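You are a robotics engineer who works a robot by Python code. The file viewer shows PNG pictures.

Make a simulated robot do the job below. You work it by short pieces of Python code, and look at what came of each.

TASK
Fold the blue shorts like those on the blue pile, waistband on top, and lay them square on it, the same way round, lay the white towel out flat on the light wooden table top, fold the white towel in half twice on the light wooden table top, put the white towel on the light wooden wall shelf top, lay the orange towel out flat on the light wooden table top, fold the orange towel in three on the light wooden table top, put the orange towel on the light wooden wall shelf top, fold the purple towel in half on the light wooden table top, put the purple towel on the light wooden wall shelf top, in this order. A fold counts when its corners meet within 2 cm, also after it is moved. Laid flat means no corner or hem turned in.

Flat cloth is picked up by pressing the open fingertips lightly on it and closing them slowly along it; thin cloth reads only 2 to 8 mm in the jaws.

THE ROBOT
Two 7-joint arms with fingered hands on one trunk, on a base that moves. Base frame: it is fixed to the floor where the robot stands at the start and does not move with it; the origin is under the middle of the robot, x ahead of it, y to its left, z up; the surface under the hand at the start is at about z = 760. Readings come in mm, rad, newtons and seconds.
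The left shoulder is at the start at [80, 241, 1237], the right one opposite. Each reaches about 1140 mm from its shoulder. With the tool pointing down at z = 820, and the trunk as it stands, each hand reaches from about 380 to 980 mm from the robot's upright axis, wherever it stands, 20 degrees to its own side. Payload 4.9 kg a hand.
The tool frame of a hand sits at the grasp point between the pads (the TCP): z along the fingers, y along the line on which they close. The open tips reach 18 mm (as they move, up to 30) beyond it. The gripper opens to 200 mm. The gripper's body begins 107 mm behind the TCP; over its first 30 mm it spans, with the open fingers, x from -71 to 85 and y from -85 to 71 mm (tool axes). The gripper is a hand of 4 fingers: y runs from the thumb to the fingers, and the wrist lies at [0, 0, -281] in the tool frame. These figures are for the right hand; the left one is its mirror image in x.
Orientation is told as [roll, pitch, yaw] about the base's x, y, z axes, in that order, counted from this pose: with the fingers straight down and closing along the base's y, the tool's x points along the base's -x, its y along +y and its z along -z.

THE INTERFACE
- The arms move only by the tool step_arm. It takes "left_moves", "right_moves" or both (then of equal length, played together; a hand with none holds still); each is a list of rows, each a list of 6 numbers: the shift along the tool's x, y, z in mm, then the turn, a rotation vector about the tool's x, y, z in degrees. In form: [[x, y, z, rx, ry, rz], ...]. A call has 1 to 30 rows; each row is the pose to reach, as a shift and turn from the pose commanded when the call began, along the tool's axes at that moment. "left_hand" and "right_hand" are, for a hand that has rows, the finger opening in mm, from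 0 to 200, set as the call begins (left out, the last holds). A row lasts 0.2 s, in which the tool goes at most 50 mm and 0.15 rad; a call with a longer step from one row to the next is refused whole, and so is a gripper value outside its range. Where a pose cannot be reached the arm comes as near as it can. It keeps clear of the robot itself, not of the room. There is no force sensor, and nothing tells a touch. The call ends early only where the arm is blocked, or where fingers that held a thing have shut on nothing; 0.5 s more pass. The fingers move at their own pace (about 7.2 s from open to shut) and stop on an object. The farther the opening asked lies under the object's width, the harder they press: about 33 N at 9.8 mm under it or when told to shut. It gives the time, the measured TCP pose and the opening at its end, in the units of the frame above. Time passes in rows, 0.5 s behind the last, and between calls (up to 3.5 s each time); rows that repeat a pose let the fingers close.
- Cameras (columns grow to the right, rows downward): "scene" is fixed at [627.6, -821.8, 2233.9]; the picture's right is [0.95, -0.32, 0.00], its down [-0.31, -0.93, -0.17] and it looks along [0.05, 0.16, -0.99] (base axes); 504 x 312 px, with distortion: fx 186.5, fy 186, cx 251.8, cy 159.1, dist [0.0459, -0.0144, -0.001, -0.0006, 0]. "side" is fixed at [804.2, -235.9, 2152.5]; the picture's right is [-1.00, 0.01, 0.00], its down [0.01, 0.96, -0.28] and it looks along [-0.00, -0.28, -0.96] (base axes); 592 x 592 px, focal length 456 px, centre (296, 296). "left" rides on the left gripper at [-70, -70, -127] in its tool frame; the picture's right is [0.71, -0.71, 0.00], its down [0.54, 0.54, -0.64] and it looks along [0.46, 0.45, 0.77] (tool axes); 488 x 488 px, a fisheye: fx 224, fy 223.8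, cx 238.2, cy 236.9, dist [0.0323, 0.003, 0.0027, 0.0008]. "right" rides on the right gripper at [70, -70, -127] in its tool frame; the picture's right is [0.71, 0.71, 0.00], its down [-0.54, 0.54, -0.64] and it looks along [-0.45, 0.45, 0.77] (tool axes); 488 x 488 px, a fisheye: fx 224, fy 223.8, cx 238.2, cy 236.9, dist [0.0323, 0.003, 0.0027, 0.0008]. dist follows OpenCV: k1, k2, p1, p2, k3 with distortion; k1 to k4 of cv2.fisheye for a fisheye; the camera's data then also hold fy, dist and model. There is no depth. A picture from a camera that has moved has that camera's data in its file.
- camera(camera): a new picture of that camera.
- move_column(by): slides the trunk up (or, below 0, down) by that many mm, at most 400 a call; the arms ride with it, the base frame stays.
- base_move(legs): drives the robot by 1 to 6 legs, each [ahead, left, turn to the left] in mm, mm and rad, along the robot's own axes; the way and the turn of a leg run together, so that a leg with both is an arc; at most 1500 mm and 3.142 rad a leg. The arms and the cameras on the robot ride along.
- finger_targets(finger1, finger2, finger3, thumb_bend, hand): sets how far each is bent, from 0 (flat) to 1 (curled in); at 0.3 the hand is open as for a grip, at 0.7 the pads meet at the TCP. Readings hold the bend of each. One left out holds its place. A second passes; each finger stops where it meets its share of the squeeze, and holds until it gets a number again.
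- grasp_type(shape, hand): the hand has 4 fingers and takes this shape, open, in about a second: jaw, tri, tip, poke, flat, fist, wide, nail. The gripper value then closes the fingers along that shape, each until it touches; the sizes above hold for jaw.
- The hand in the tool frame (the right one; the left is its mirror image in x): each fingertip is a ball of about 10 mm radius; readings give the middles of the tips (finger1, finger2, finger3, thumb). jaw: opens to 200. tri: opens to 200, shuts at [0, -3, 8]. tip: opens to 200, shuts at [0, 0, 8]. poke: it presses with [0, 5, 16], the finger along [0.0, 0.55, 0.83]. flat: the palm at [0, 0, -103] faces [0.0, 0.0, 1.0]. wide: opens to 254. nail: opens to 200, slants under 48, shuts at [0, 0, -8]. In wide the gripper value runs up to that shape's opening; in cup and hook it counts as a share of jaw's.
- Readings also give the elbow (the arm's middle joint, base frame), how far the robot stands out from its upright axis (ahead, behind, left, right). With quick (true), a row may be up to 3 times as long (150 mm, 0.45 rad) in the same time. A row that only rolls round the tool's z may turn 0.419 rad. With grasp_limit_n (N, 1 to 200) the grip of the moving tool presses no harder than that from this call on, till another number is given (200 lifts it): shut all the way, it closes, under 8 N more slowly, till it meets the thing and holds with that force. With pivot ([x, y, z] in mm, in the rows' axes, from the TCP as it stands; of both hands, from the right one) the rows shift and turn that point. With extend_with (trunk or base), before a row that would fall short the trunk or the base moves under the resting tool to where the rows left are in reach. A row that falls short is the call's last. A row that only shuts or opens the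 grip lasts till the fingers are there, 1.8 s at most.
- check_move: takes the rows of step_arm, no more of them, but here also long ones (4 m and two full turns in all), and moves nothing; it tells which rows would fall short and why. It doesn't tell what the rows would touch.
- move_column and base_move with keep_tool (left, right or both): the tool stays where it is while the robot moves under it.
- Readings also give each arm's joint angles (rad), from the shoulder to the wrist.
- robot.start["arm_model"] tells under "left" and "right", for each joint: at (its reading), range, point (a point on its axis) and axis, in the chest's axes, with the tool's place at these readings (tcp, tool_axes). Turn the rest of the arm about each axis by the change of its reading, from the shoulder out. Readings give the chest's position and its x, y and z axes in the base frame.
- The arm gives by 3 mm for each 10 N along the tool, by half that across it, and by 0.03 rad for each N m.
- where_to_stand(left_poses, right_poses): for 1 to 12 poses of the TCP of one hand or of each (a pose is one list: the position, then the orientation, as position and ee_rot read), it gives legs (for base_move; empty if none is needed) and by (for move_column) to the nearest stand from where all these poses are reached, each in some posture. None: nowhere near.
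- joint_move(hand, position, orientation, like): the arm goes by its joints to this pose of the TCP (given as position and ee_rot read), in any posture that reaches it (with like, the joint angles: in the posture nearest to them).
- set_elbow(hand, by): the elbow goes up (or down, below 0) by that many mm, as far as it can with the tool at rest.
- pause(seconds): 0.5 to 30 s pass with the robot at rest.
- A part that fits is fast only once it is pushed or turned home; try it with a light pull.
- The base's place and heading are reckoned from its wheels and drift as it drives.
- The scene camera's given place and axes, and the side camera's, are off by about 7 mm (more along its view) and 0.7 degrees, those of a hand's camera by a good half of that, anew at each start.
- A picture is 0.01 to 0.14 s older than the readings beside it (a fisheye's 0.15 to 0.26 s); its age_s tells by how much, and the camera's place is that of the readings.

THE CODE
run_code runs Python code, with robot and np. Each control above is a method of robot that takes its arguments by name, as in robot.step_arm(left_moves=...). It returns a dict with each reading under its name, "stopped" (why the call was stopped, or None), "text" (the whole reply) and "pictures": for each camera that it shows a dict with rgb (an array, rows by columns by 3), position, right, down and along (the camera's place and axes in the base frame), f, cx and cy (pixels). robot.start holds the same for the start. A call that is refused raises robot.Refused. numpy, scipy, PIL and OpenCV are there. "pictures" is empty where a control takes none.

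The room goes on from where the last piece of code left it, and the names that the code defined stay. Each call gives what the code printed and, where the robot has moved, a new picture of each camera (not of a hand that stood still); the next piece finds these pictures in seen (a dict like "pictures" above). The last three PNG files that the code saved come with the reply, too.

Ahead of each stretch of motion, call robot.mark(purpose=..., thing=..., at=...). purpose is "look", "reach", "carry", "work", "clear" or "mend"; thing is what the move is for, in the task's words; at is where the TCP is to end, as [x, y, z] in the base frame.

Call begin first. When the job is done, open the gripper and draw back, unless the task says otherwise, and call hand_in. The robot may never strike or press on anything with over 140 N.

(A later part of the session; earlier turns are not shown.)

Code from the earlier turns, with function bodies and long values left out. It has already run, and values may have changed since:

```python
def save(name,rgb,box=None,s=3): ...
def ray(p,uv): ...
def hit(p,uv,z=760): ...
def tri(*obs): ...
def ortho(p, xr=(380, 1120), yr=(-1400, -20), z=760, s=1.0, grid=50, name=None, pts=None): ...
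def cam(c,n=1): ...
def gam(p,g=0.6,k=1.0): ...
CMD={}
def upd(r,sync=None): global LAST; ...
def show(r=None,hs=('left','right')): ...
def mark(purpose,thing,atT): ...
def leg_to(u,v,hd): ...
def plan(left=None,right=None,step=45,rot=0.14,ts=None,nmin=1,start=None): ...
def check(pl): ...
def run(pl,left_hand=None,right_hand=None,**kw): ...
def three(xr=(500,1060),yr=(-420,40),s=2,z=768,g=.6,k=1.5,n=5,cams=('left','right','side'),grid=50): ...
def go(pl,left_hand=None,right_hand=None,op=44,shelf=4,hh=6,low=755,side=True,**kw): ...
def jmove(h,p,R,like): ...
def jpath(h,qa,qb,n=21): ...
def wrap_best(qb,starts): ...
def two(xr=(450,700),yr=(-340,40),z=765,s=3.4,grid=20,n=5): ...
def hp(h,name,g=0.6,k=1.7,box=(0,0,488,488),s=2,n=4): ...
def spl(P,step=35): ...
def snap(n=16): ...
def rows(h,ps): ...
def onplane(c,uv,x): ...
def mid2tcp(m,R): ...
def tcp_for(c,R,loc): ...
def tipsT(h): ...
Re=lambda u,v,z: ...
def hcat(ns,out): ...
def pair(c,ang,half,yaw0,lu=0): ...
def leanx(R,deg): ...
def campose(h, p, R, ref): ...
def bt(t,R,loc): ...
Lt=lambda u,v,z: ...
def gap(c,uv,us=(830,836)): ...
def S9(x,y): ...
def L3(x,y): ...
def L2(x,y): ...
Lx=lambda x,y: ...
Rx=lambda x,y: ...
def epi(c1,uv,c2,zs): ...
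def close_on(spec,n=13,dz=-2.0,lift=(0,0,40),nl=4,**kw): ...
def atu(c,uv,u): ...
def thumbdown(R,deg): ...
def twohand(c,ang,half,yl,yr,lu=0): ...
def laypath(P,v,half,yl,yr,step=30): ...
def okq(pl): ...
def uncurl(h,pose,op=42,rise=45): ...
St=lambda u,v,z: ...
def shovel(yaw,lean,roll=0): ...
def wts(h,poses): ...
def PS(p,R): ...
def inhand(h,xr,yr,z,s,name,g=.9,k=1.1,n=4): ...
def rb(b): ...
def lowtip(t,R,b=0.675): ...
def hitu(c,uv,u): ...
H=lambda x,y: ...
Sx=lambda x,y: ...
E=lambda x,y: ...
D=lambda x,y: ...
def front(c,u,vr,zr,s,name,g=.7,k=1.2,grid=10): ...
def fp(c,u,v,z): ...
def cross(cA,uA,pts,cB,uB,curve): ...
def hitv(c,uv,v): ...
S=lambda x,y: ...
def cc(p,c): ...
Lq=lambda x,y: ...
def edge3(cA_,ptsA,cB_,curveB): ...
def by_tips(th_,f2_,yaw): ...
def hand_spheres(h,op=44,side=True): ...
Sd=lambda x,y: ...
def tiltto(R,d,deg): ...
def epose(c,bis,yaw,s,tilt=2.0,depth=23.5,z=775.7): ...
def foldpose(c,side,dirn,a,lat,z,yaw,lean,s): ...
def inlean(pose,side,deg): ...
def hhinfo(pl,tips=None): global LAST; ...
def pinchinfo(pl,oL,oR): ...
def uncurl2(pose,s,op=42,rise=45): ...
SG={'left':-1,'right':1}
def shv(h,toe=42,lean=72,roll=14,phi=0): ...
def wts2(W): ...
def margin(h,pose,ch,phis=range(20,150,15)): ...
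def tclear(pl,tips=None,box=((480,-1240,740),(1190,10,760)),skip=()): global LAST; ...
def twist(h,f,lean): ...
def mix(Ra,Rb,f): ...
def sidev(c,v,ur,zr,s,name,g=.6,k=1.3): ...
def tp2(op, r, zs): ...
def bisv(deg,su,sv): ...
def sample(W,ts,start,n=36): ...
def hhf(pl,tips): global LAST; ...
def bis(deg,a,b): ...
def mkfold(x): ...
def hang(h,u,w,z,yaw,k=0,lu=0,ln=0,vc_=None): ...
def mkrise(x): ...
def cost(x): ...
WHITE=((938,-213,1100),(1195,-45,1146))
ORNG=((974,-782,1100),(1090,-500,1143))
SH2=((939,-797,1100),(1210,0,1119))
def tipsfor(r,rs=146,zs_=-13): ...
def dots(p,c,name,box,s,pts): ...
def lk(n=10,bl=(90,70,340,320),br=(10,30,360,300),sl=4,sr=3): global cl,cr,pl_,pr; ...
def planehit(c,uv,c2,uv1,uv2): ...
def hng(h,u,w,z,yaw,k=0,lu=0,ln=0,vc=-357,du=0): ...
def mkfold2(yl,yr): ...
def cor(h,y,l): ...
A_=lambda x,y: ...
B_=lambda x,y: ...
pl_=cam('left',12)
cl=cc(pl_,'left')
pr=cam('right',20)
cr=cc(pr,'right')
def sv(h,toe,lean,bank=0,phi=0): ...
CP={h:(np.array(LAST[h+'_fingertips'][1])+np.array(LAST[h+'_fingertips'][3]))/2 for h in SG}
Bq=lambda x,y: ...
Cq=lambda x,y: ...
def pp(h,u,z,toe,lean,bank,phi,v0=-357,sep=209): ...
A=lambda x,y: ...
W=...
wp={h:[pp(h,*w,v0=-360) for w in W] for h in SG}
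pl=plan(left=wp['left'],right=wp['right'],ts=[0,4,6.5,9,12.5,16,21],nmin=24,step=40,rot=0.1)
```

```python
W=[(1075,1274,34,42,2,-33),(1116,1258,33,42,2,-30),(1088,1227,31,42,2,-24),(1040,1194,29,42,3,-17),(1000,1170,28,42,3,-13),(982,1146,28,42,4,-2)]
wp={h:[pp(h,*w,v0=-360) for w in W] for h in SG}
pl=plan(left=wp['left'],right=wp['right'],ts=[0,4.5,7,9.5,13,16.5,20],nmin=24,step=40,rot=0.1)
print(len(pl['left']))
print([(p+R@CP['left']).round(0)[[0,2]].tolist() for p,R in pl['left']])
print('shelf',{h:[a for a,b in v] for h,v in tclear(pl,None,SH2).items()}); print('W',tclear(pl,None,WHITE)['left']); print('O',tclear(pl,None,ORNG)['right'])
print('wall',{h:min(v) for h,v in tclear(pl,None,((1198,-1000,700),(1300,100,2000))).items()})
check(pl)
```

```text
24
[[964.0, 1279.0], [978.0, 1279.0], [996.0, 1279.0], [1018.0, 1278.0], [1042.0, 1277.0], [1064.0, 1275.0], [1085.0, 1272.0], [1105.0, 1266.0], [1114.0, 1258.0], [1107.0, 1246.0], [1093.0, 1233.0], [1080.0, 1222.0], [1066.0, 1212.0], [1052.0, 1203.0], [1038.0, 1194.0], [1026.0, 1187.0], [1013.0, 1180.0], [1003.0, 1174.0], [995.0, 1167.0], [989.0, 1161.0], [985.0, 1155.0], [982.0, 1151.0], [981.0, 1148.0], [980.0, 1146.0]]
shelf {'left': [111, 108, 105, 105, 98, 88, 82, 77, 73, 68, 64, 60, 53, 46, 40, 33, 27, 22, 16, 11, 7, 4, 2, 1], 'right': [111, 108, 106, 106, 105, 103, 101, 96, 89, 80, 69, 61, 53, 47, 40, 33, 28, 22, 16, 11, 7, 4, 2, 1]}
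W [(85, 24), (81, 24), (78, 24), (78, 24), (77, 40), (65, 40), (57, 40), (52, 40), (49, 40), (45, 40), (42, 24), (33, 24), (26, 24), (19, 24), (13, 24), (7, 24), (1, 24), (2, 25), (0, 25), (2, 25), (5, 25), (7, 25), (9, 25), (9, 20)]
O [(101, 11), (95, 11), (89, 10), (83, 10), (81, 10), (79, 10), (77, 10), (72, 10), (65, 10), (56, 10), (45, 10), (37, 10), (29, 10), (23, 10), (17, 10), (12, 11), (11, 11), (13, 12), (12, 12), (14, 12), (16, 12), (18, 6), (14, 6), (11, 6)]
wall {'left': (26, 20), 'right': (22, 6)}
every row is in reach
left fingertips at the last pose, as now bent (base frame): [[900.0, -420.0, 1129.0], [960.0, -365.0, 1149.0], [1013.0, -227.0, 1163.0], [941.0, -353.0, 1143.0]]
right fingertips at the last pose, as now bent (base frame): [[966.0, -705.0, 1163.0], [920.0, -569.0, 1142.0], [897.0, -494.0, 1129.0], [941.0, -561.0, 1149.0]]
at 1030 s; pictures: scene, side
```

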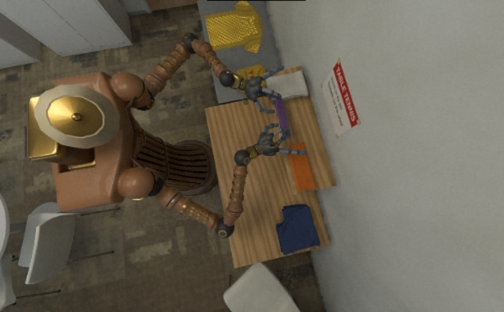

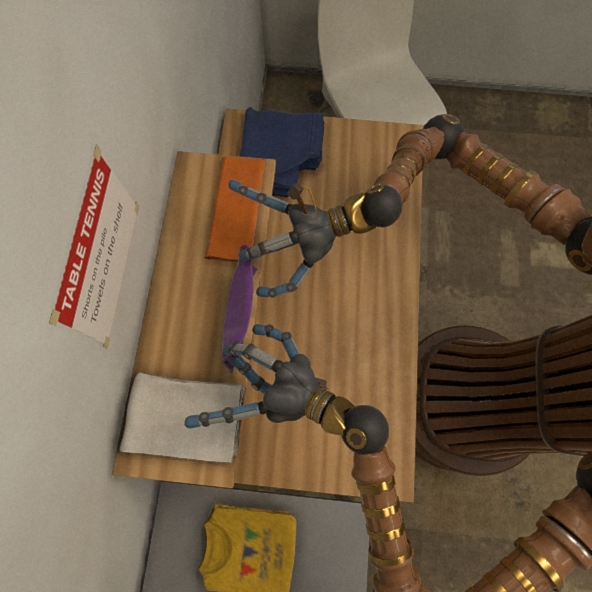

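```python
def hitu(c,uv,u):
    d=ray(c,uv); return (c['position']+d*(u-c['position'][0])/d[0]).round(1)
for p in [(552,110),(545,160),(575,185),(610,195),(730,230)]:
    print(p,hitu(cl,(p[0]/1.5,p[1]/1.5),952))
W=[(1075,1274,34,42,2,-33),(1116,1258,33,42,2,-29),(1088,1227,31,42,2,-22),(1040,1195,28,42,3,-13),(1000,1171,27,42,3,-8),(982,1147,27,42,4,0)]
wp={h:[pp(h,*w,v0=-360) for w in W] for h in SG}
pl=plan(left=wp['left'],right=wp['right'],ts=[0,4.5,7,9.5,13,16.5,20],nmin=24,step=40,rot=0.1)
print('shelf',{h:[a for a,b in v] for h,v in tclear(pl,None,SH2).items()}); print('W',tclear(pl,None,WHITE)['left']); print('O',tclear(pl,None,ORNG)['right'])
print('wall',{h:min(v) for h,v in tclear(pl,None,((1198,-1000,700),(1300,100,2000))).items()})
print(okq(pl))
```

```text
(552, 110) [ 952.  -208.9 1123.2]
(545, 160) [ 952.  -202.8 1149.6]
(575, 185) [ 952.  -184.9 1153.1]
(610, 195) [ 952.  -166.7 1147.5]
(730, 230) [ 952.   -90.  1118.1]
shelf {'left': [111, 108, 105, 105, 98, 88, 82, 79, 76, 72, 69, 63, 57, 50, 44, 37, 32, 26, 21, 15, 11, 7, 5, 3], 'right': [111, 108, 106, 106, 105, 103, 101, 97, 90, 82, 72, 64, 57, 51, 44, 38, 32, 26, 21, 15, 11, 8, 5, 4]}
W [(85, 24), (81, 24), (78, 24), (78, 24), (77, 40), (65, 40), (57, 40), (54, 40), (52, 40), (49, 40), (44, 24), (36, 24), (30, 24), (24, 24), (19, 24), (13, 24), (9, 24), (6, 25), (3, 25), (4, 25), (6, 25), (9, 25), (10, 25), (8, 20)]
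O [(101, 11), (95, 11), (89, 10), (83, 10), (81, 10), (79, 10), (77, 10), (73, 10), (66, 10), (58, 10), (48, 10), (40, 10), (33, 10), (28, 10), (23, 11), (17, 11), (17, 11), (17, 12), (15, 12), (16, 12), (18, 12), (16, 6), (13, 6), (10, 6)]
wall {'left': (25, 20), 'right': (21, 6)}
True
at 1030 s; pictures: scene, side
```

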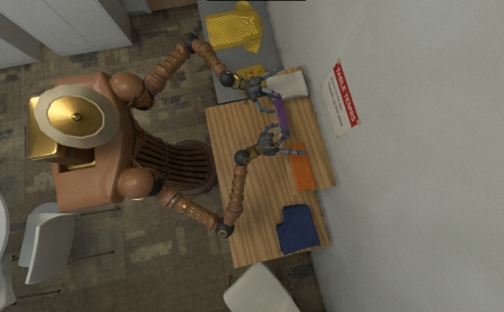

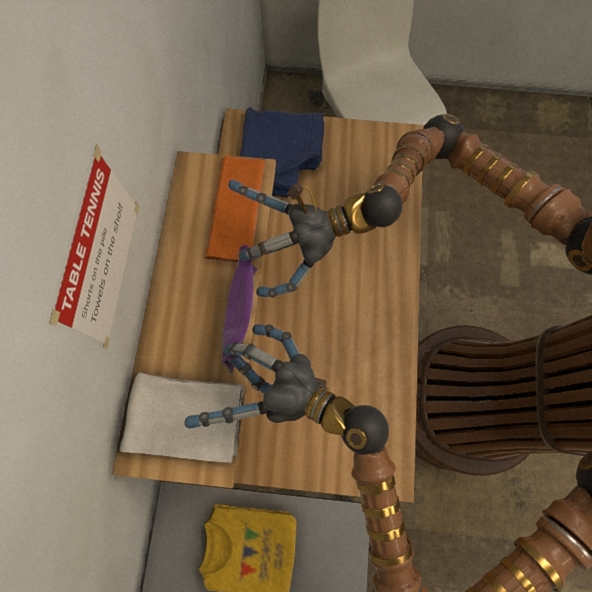

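```python
mark('carry','purple towel',(pl['left'][-1][0]+pl['right'][-1][0])/2)
run(pl); show()
lk(8,(0,0,488,488),(0,0,488,488),2,2)
ps=cam('side',8); cs_=cc(ps,'side'); ortho(gam(cs_,.6,1.3),xr=(900,1220),yr=(-560,-160),z=1124,s=2.5,name='c.png',grid=50)
```

```text
t 1034.9 base T [ 128. -358.] 0.4 chest z 1236.6
left: T [ 971.8 -250.3 1142.6] rpy [  41.7    4.  -117.1] open 65.3 elbow [ 566.  155. 1254.] q [ 0.73  1.59 -1.32  1.8   1.18 -1.24  0.6 ] err [ 2.1 -0.4 -1.3]
   tips [[-79.4, 0.2, 8.1], [0.6, 23.0, 10.6], [146.2, -0.8, -13.3], [1.0, 1.4, 0.5]] [0.42, 0.64, 0.0, 0.75]
right: T [ 976.2 -468.9 1143.3] rpy [-42.2   3.9 117. ] open 132.5 elbow [ 576. -852. 1184.] q [ 0.7   1.42 -1.16  1.8  -2.08  1.4   0.51] err [ 1.9 -0.  -0.9]
   tips [[143.5, 0.1, -12.3], [-0.1, 0.2, -0.6], [-79.5, -1.0, 8.6], [-0.2, -21.4, 10.3]] [0.0, 0.75, 0.42, 0.67]
at 1035 s; pictures: scene, right, left, side, a.png, b.png, c.png
```

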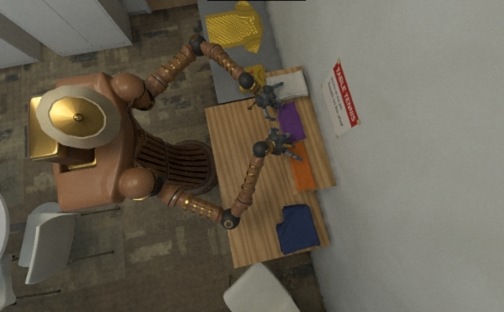

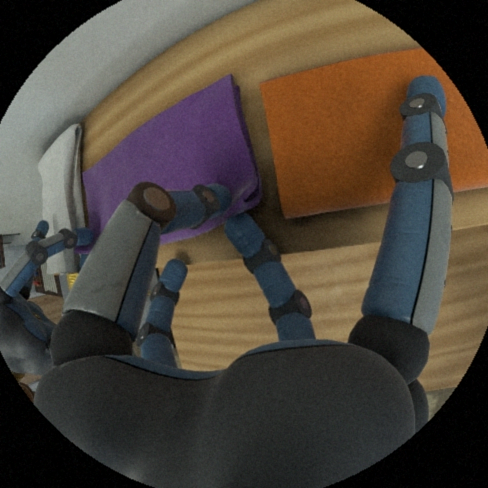

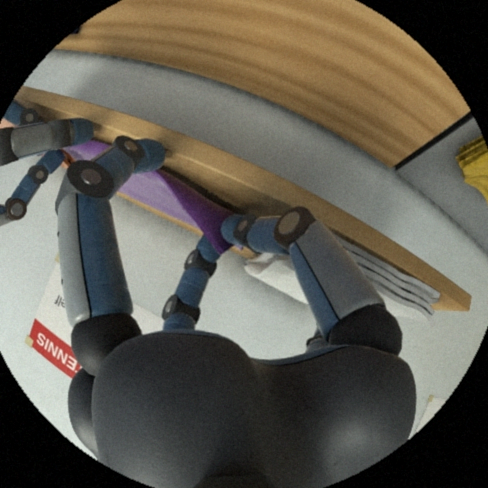

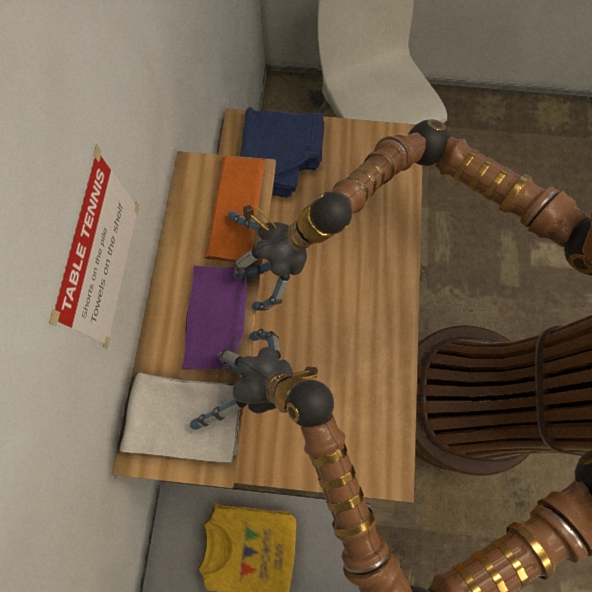

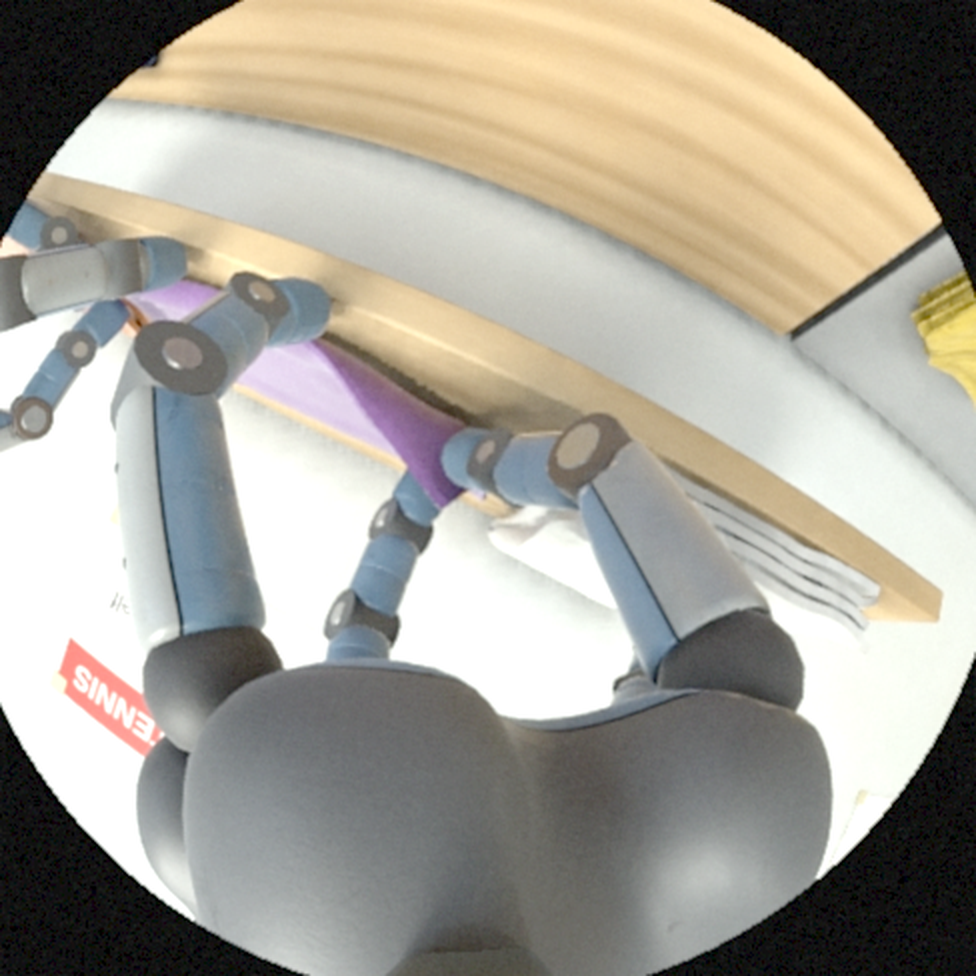

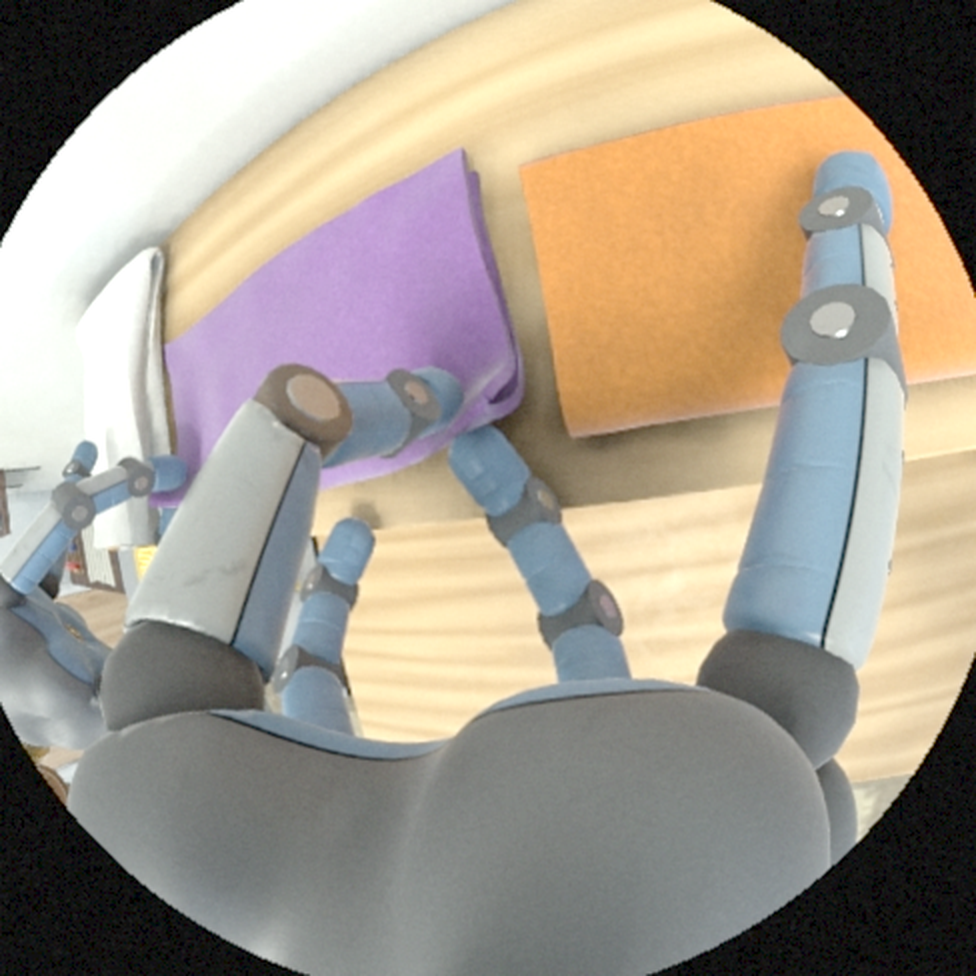

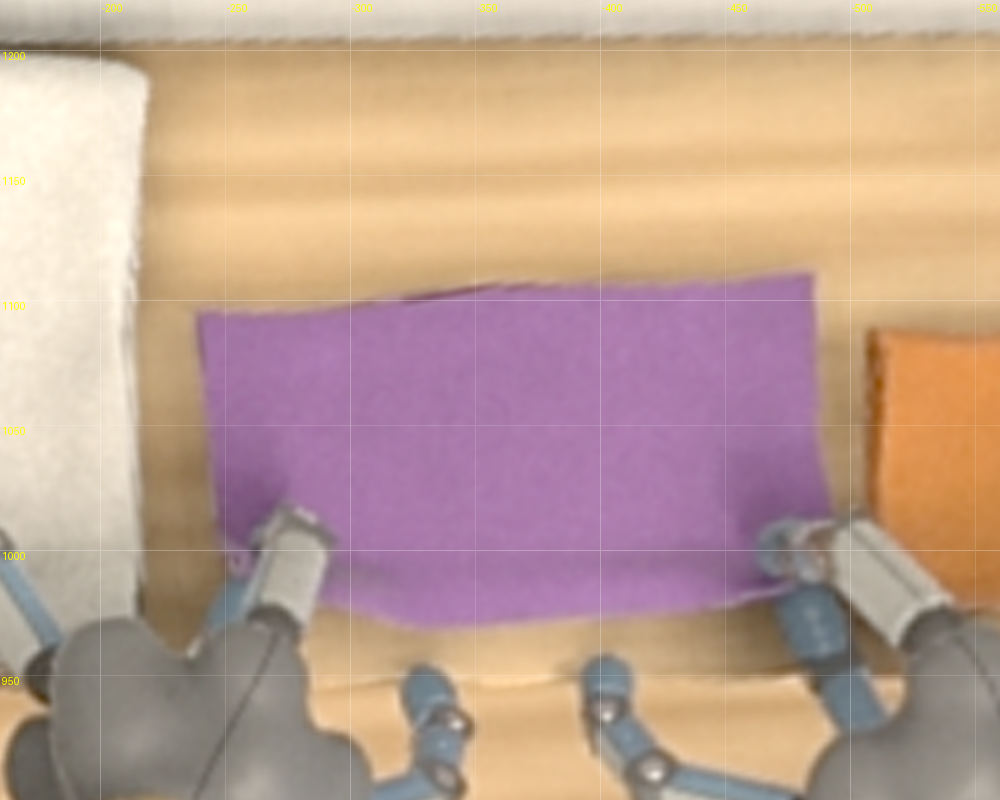

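```python
save('a.png',gam(pr,.55,1.35)['rgb'],(200,55,280,135),12)
save('b.png',gam(pr,.55,1.35)['rgb'],(190,150,290,230),10)
save('c.png',gam(pl_,.55,1.35)['rgb'],(170,190,290,280),9)
A=lambda x,y:(x/2,y/2)
for z in (1122,1125,1128): print(z,hit(cr,A(464,149),z).round(1),hit(cr,A(477,172),z).round(1))
print(tipsT('left'),tipsT('right'))
```

```text
1122 [1112.3 -474.8 1122. ] [1096.7 -479.  1122. ]
1125 [1109.7 -476.  1125. ] [1094.4 -480.1 1125. ]
1128 [1107.1 -477.1 1128. ] [1092.  -481.1 1128. ]
[[ 940.9 -323.  1131.1]
 [ 993.4 -261.2 1150. ]
 [1029.5 -116.7 1162.2]
 [ 973.5 -250.1 1143.2]] [[1033.5 -599.8 1162.1]
 [ 975.6 -469.1 1143.6]
 [ 946.2 -395.7 1132.2]
 [ 996.2 -458.  1150. ]]
at 1035 s; pictures: a.png, b.png, c.png
```

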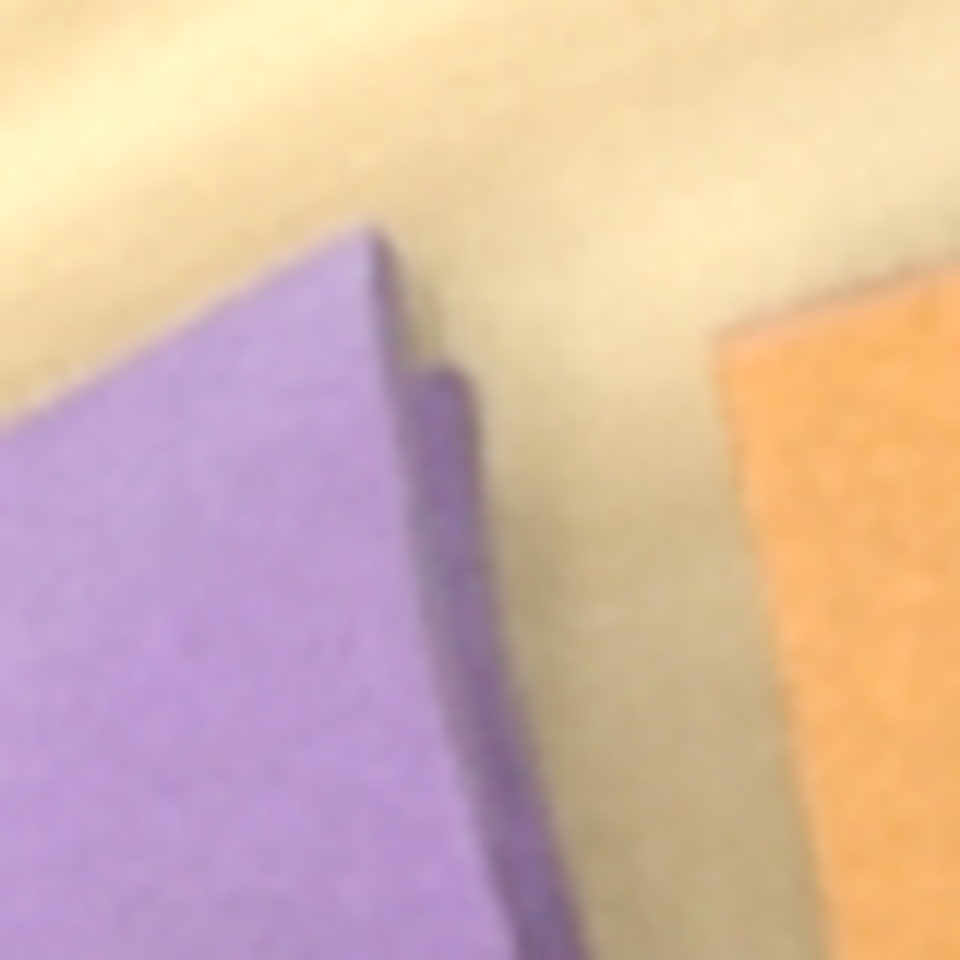

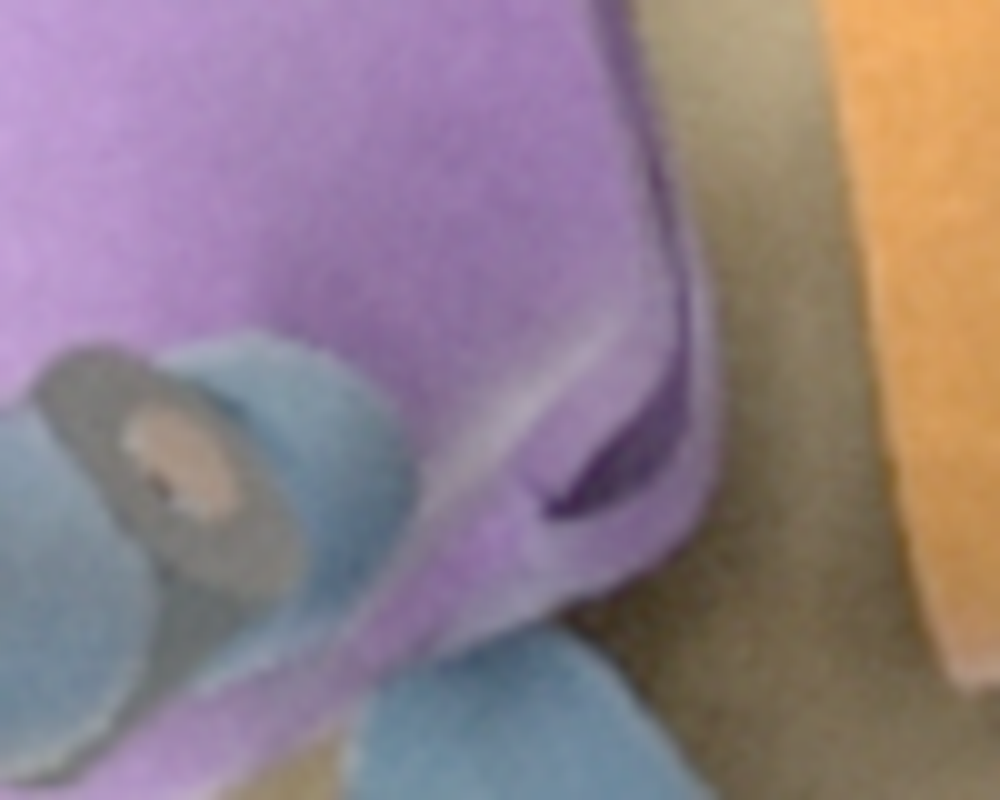

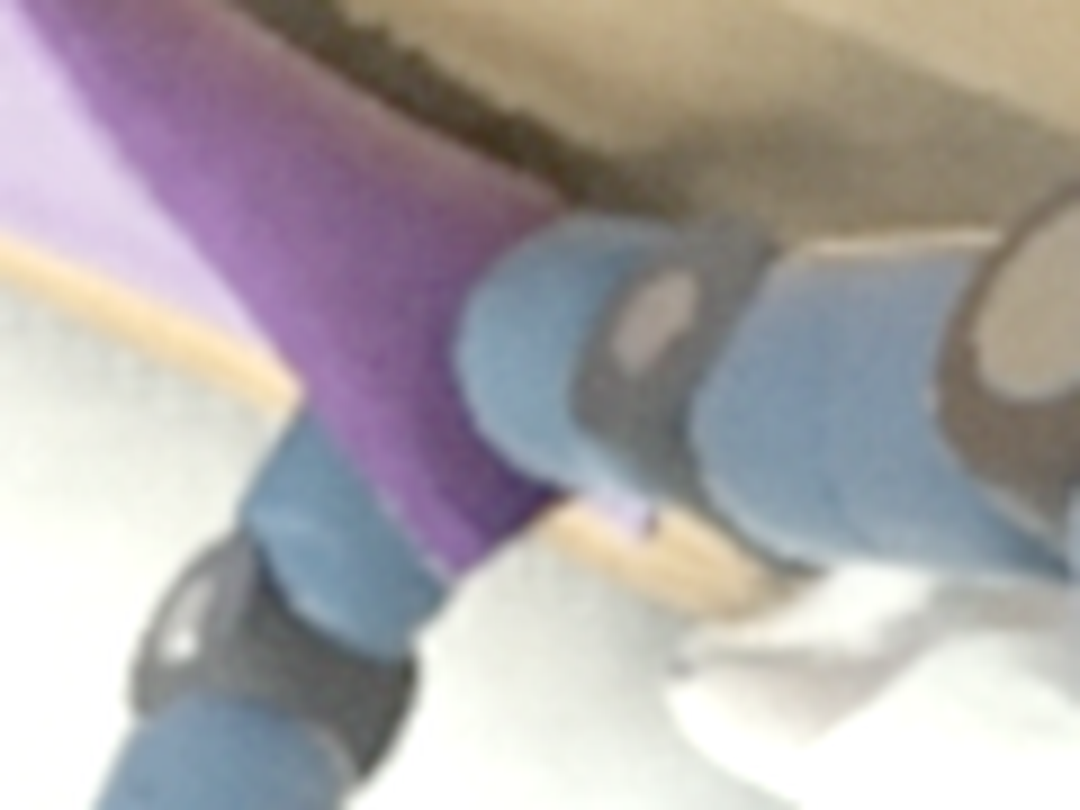

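```python
mark('clear','purple towel',(CMD['left'][0]+CMD['right'][0])/2+[-60,0,60])
upd(robot.finger_targets(hand='right',thumb_bend=0.58,finger2=0.73))
upd(robot.finger_targets(hand='left',finger2=0.57,thumb_bend=0.73))
show(); print(tipsT('left'),tipsT('right'))
lk(6,(100,130,330,300),(50,50,310,290),4,4)
ps=cam('side',8); cs_=cc(ps,'side'); ortho(gam(cs_,.6,1.3),xr=(900,1220),yr=(-560,-160),z=1124,s=2.5,name='c.png',grid=50)
```

```text
t 1037.3 base T [ 128. -358.] 0.4 chest z 1236.6
left: T [ 971.9 -250.1 1142.5] rpy [  41.7    4.  -117.1] open 65.0 elbow [ 566.  155. 1254.] q [ 0.73  1.59 -1.32  1.8   1.18 -1.24  0.6 ] err [ 2.1 -0.2 -1.4]
   tips [[-79.4, 0.2, 8.1], [-0.3, 43.3, 8.0], [146.2, -0.8, -13.3], [0.2, -2.2, 4.2]] [0.42, 0.56, 0.0, 0.73]
right: T [ 976.8 -469.  1143.2] rpy [-41.9   3.8 116.9] open 136.6 elbow [ 577. -851. 1185.] q [ 0.7   1.42 -1.16  1.8  -2.07  1.4   0.51] err [ 2.5 -0.1 -1. ]
   tips [[143.5, 0.1, -12.3], [0.6, 2.4, 2.4], [-80.4, 0.8, 7.4], [-0.5, -41.7, 8.4]] [0.0, 0.73, 0.42, 0.57]
[[ 941.  -322.8 1131. ]
 [1004.6 -268.9 1165.3]
 [1029.5 -116.5 1162.1]
 [ 973.2 -250.1 1137.9]] [[1033.9 -599.9 1161.7]
 [ 977.  -469.8 1139.9]
 [ 944.6 -395.8 1131.9]
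 [1008.6 -450.7 1164.7]]
at 1037 s; pictures: scene, right, side, a.png, b.png, c.png
```

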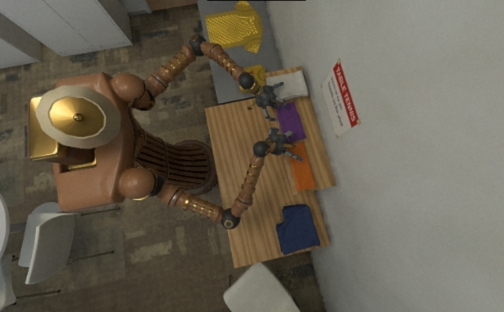

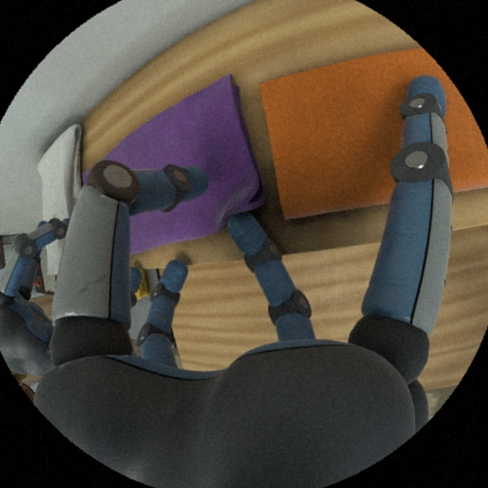

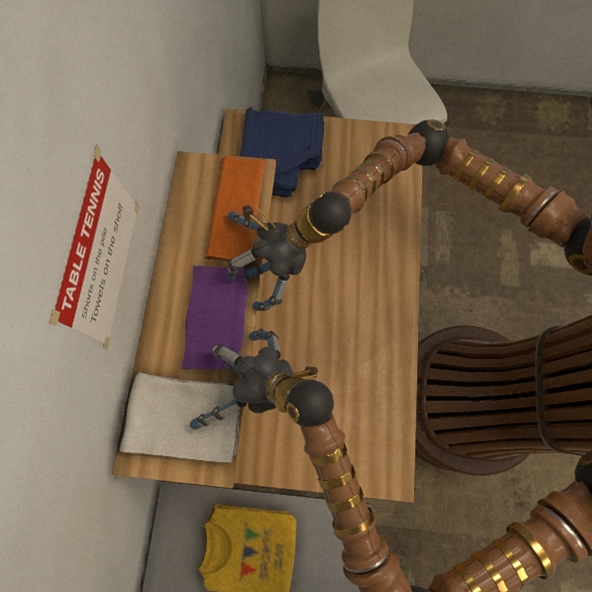

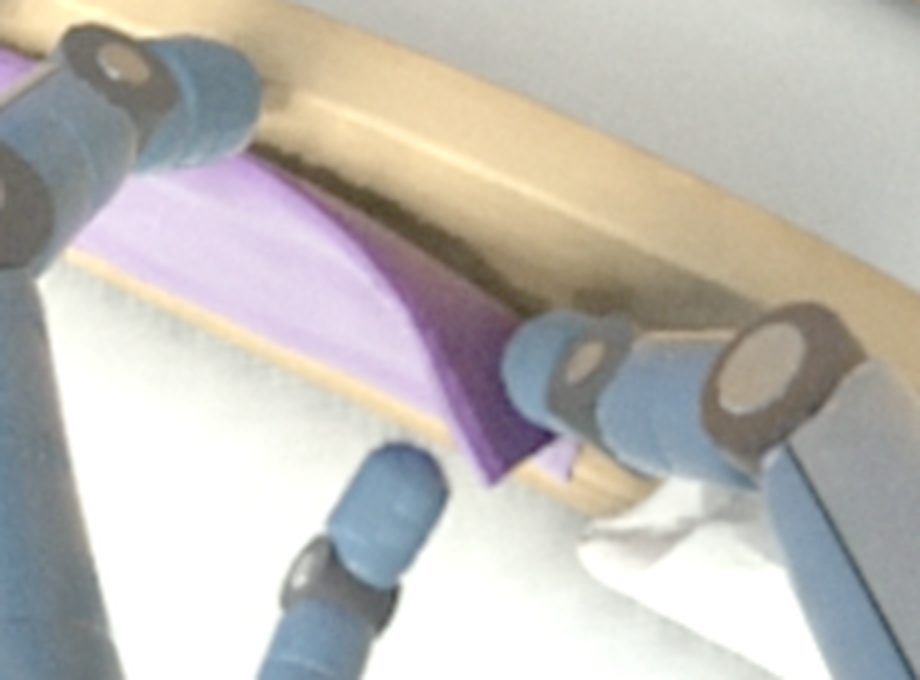

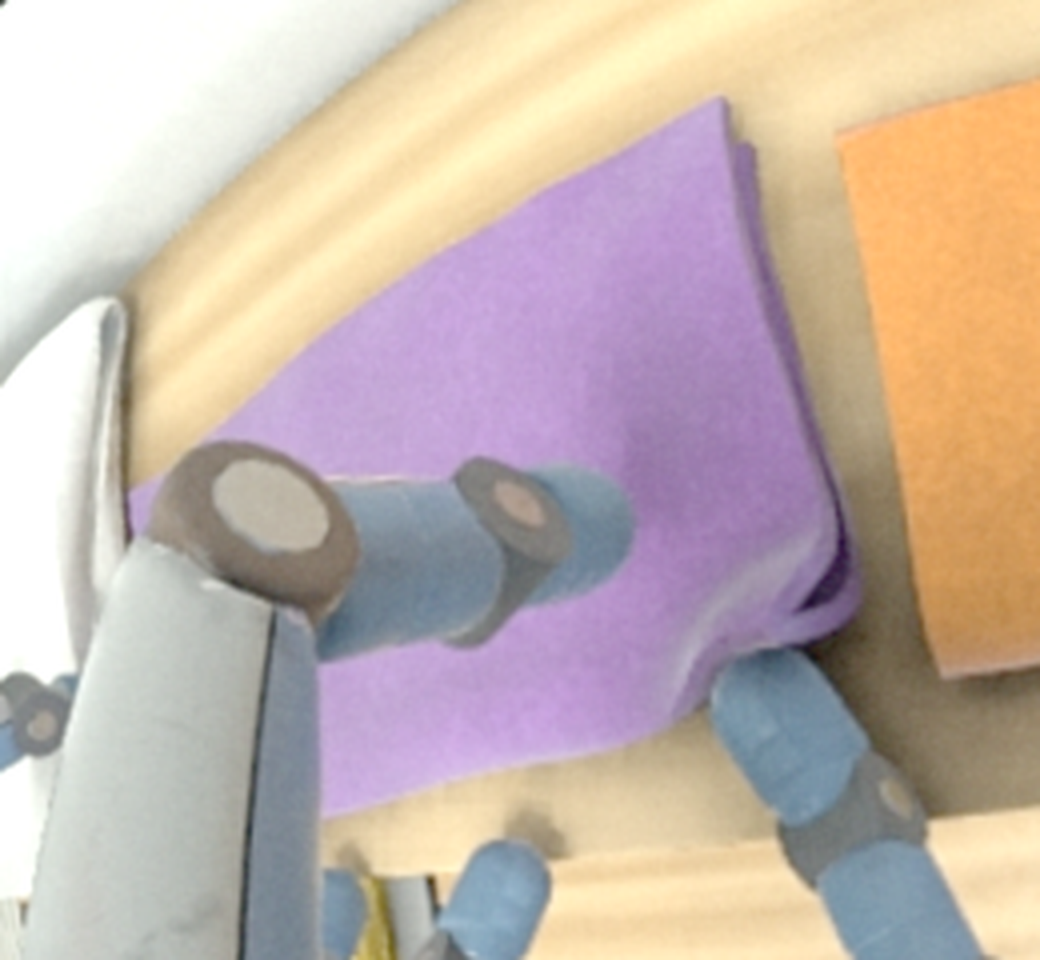

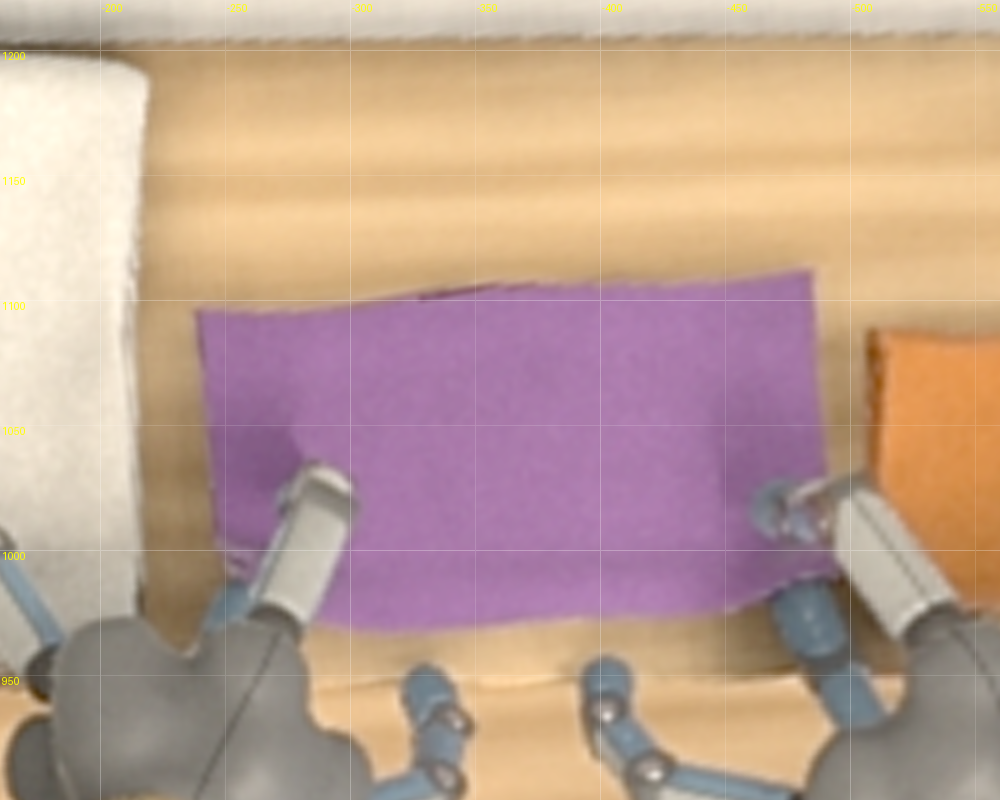

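```python
wp={h:[(CMD[h][0]+[-14,0,1],CMD[h][1]),(CMD[h][0]+[-32,0,4],CMD[h][1])] for h in SG}
pl=plan(left=wp['left'],right=wp['right'],nmin=4)
print(tclear(pl,None,SH2),tclear(pl,None,WHITE)['left'],tclear(pl,None,ORNG)['right'])
if okq(pl):
    run(pl); print(tipsT('left'),tipsT('right'))
lk(6,(100,130,330,300),(50,40,310,280),4,4)
ps=cam('side',8); cs_=cc(ps,'side'); ortho(gam(cs_,.6,1.3),xr=(900,1220),yr=(-560,-160),z=1124,s=2.5,name='c.png',grid=50)
```

```text
{'left': [(5, 6), (12, 27), (13, 27), (14, 27)], 'right': [(5, 20), (10, 20), (14, 13), (16, 13)]} [(8, 20), (9, 20), (11, 20), (12, 20)] [(11, 6), (12, 6), (13, 6), (14, 6)]
[[ 908.7 -322.2 1135.1]
 [ 974.  -269.  1170.6]
 [ 997.2 -115.9 1166.6]
 [ 940.8 -249.5 1142.1]] [[1001.2 -599.9 1166.5]
 [ 944.2 -470.  1143.7]
 [ 913.2 -396.7 1135.7]
 [ 975.6 -450.7 1168.6]]
at 1039 s; pictures: scene, right, left, side, a.png, b.png, c.png
```

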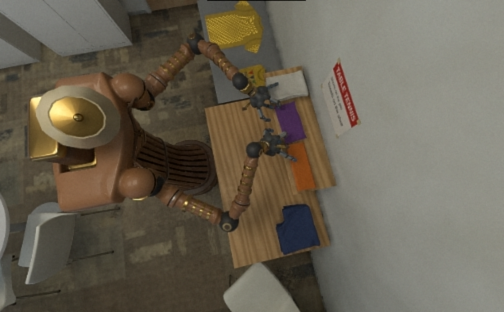

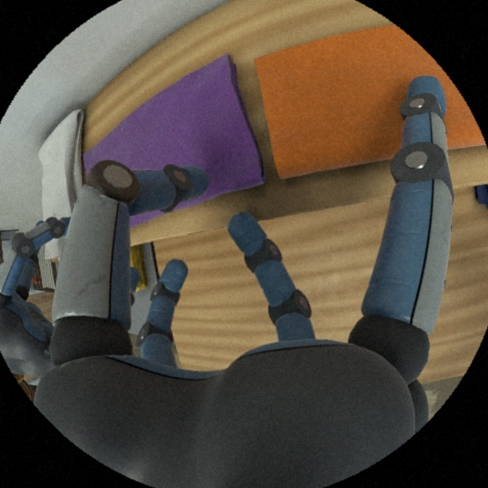

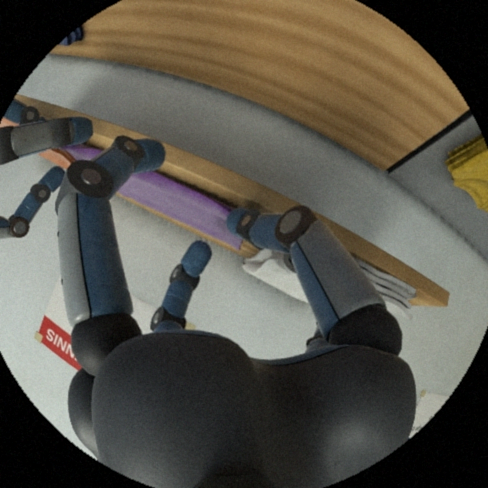

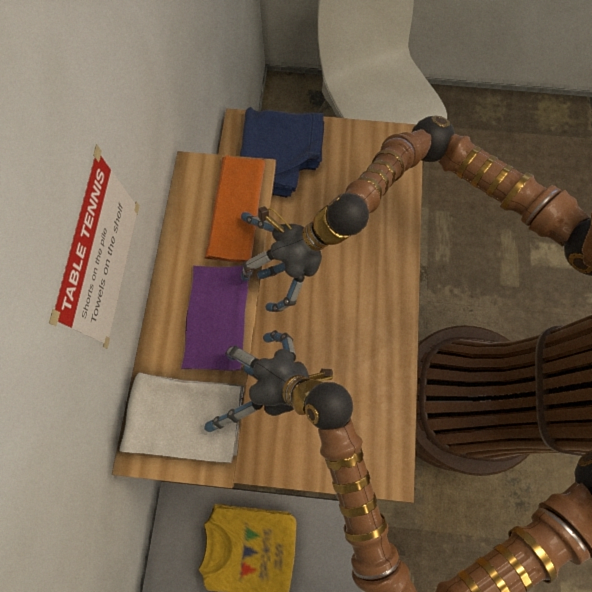

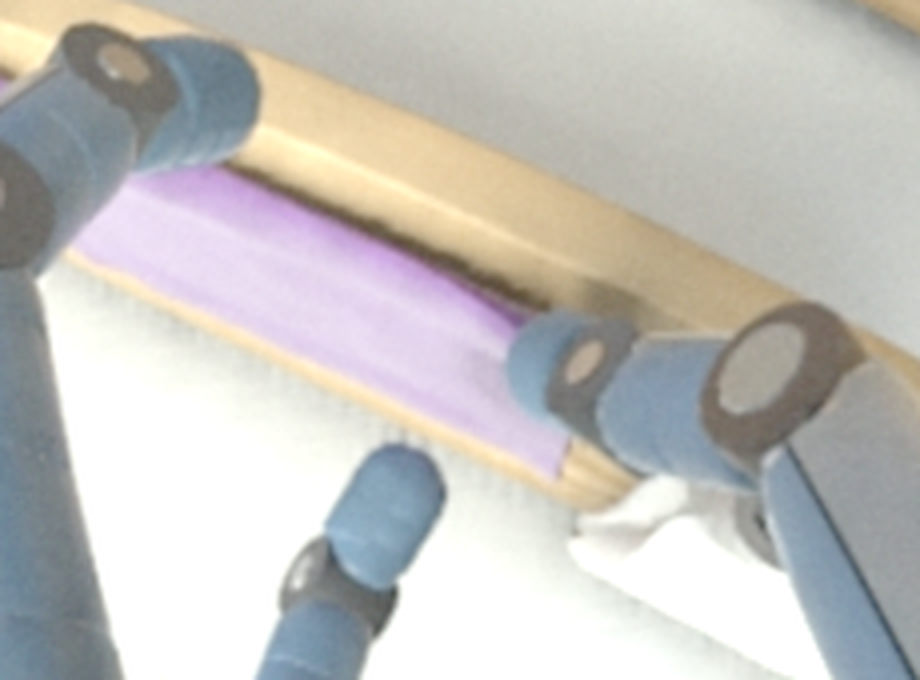

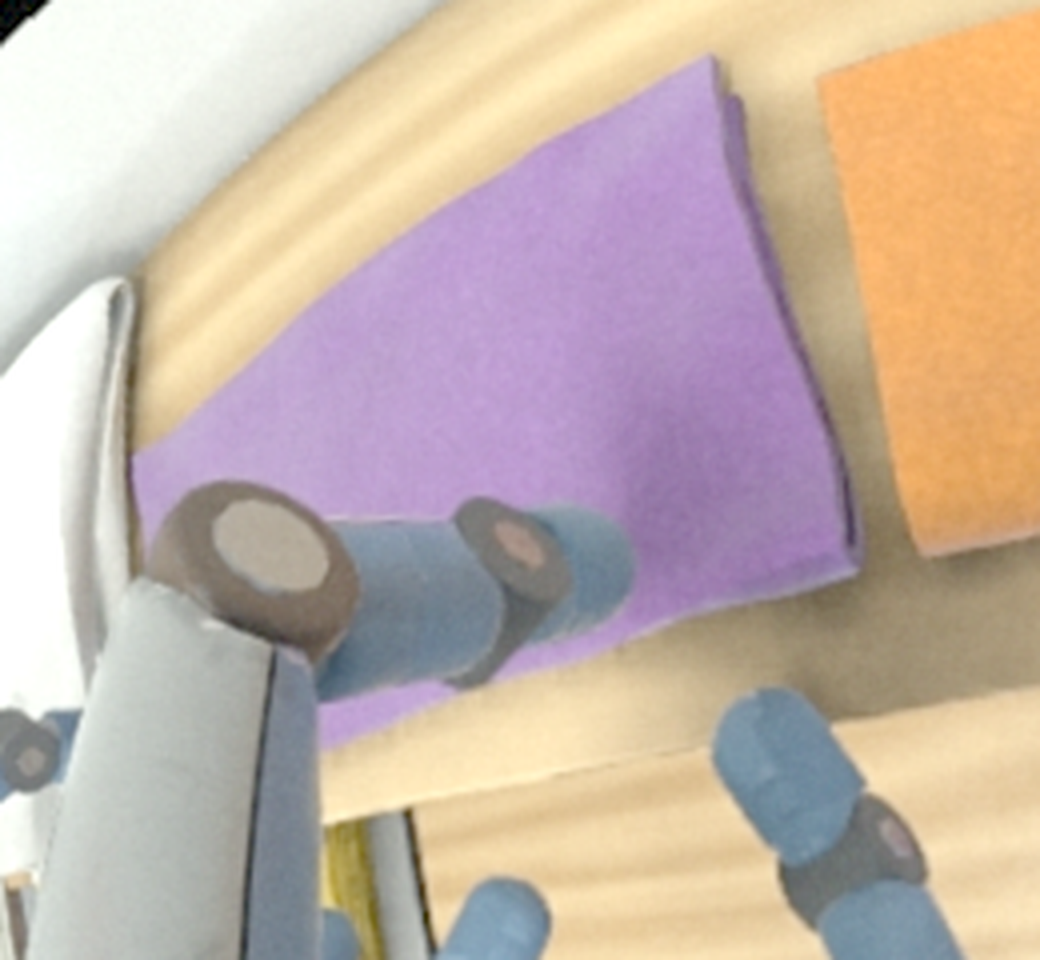

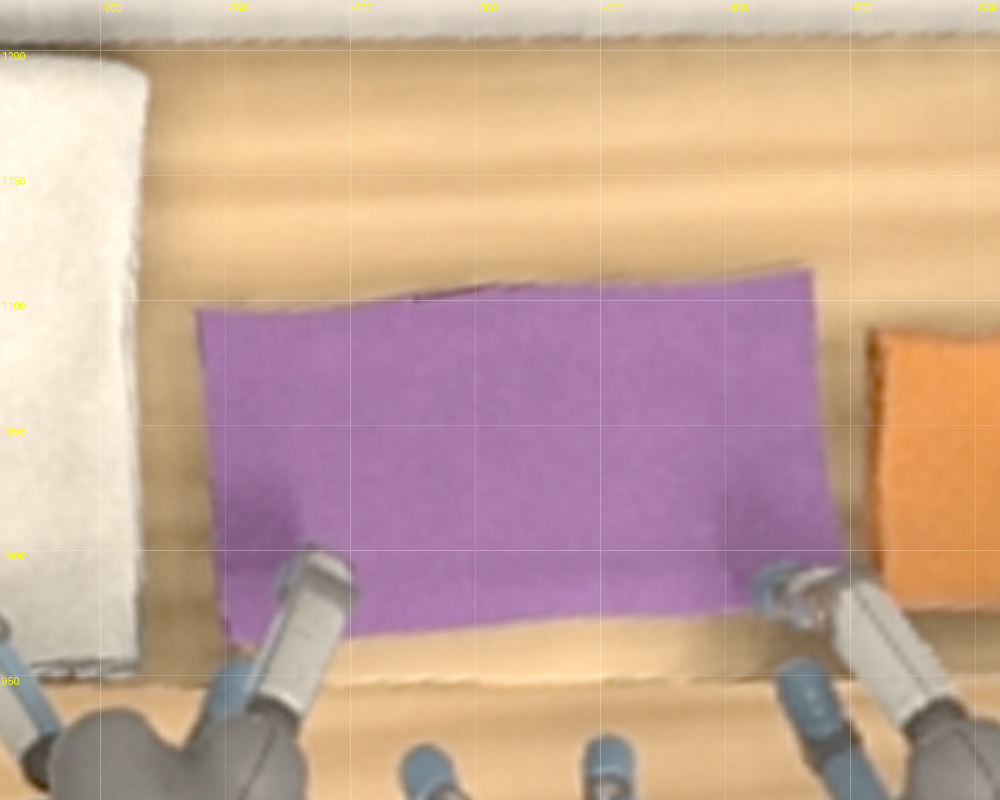

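```python
wp={}
for h in SG:
    wp[h]=[(CMD[h][0]+[-12,-SG[h]*8,40],CMD[h][1]),bt([925,-360-SG[h]*190,1275],sv(h,27,42,4,-12),CP[h])]
pl=plan(left=wp['left'],right=wp['right'],nmin=5)
print(tclear(pl,None,SH2),tclear(pl,None,WHITE)['left'],tclear(pl,None,ORNG)['right'])
mark('clear','purple towel',(pl['left'][-1][0]+pl['right'][-1][0])/2)
if okq(pl):
    run(pl); show()
lk(10,(0,0,488,488),(0,0,488,488),2,2)
ps=cam('side',8); cs_=cc(ps,'side'); ortho(gam(cs_,.6,1.3),xr=(900,1220),yr=(-560,-160),z=1124,s=2.5,name='c.png',grid=50)
```

```text
{'left': [(37, 27), (70, 27), (99, 27), (122, 6), (133, 6)], 'right': [(38, 13), (71, 13), (100, 13), (122, 20), (133, 20)]} [(30, 27), (48, 27), (72, 27), (98, 27), (110, 6)] [(36, 6), (65, 13), (90, 13), (114, 13), (126, 13)]
t 1040.0 base T [ 128. -358.] 0.4 chest z 1237.2
left: T [ 917.9 -164.5 1268.2] rpy [  52.5    9.4 -115.9] open 65.0 elbow [ 489.  231. 1285.] q [ 0.96  1.64 -1.14  2.01  1.19 -1.24  0.56] err [ 2.3 -0.1 -1.6]
   tips [[-79.4, 0.2, 8.1], [0.0, 45.4, 8.5], [146.2, -0.8, -13.3], [0.2, -2.2, 4.2]] [0.42, 0.56, 0.0, 0.73]
right: T [ 918.3 -554.6 1268.7] rpy [-52.8   9.3 115.9] open 136.6 elbow [ 517. -925. 1214.] q [ 0.9   1.47 -1.    2.02 -2.04  1.42  0.47] err [ 2.1 -0.1 -1.5]
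   tips [[143.5, 0.1, -12.3], [0.6, 2.4, 2.4], [-79.1, -0.4, 7.8], [-0.5, -41.7, 8.4]] [0.0, 0.73, 0.42, 0.57]
at 1040 s; pictures: scene, right, left, side, a.png, b.png, c.png
```

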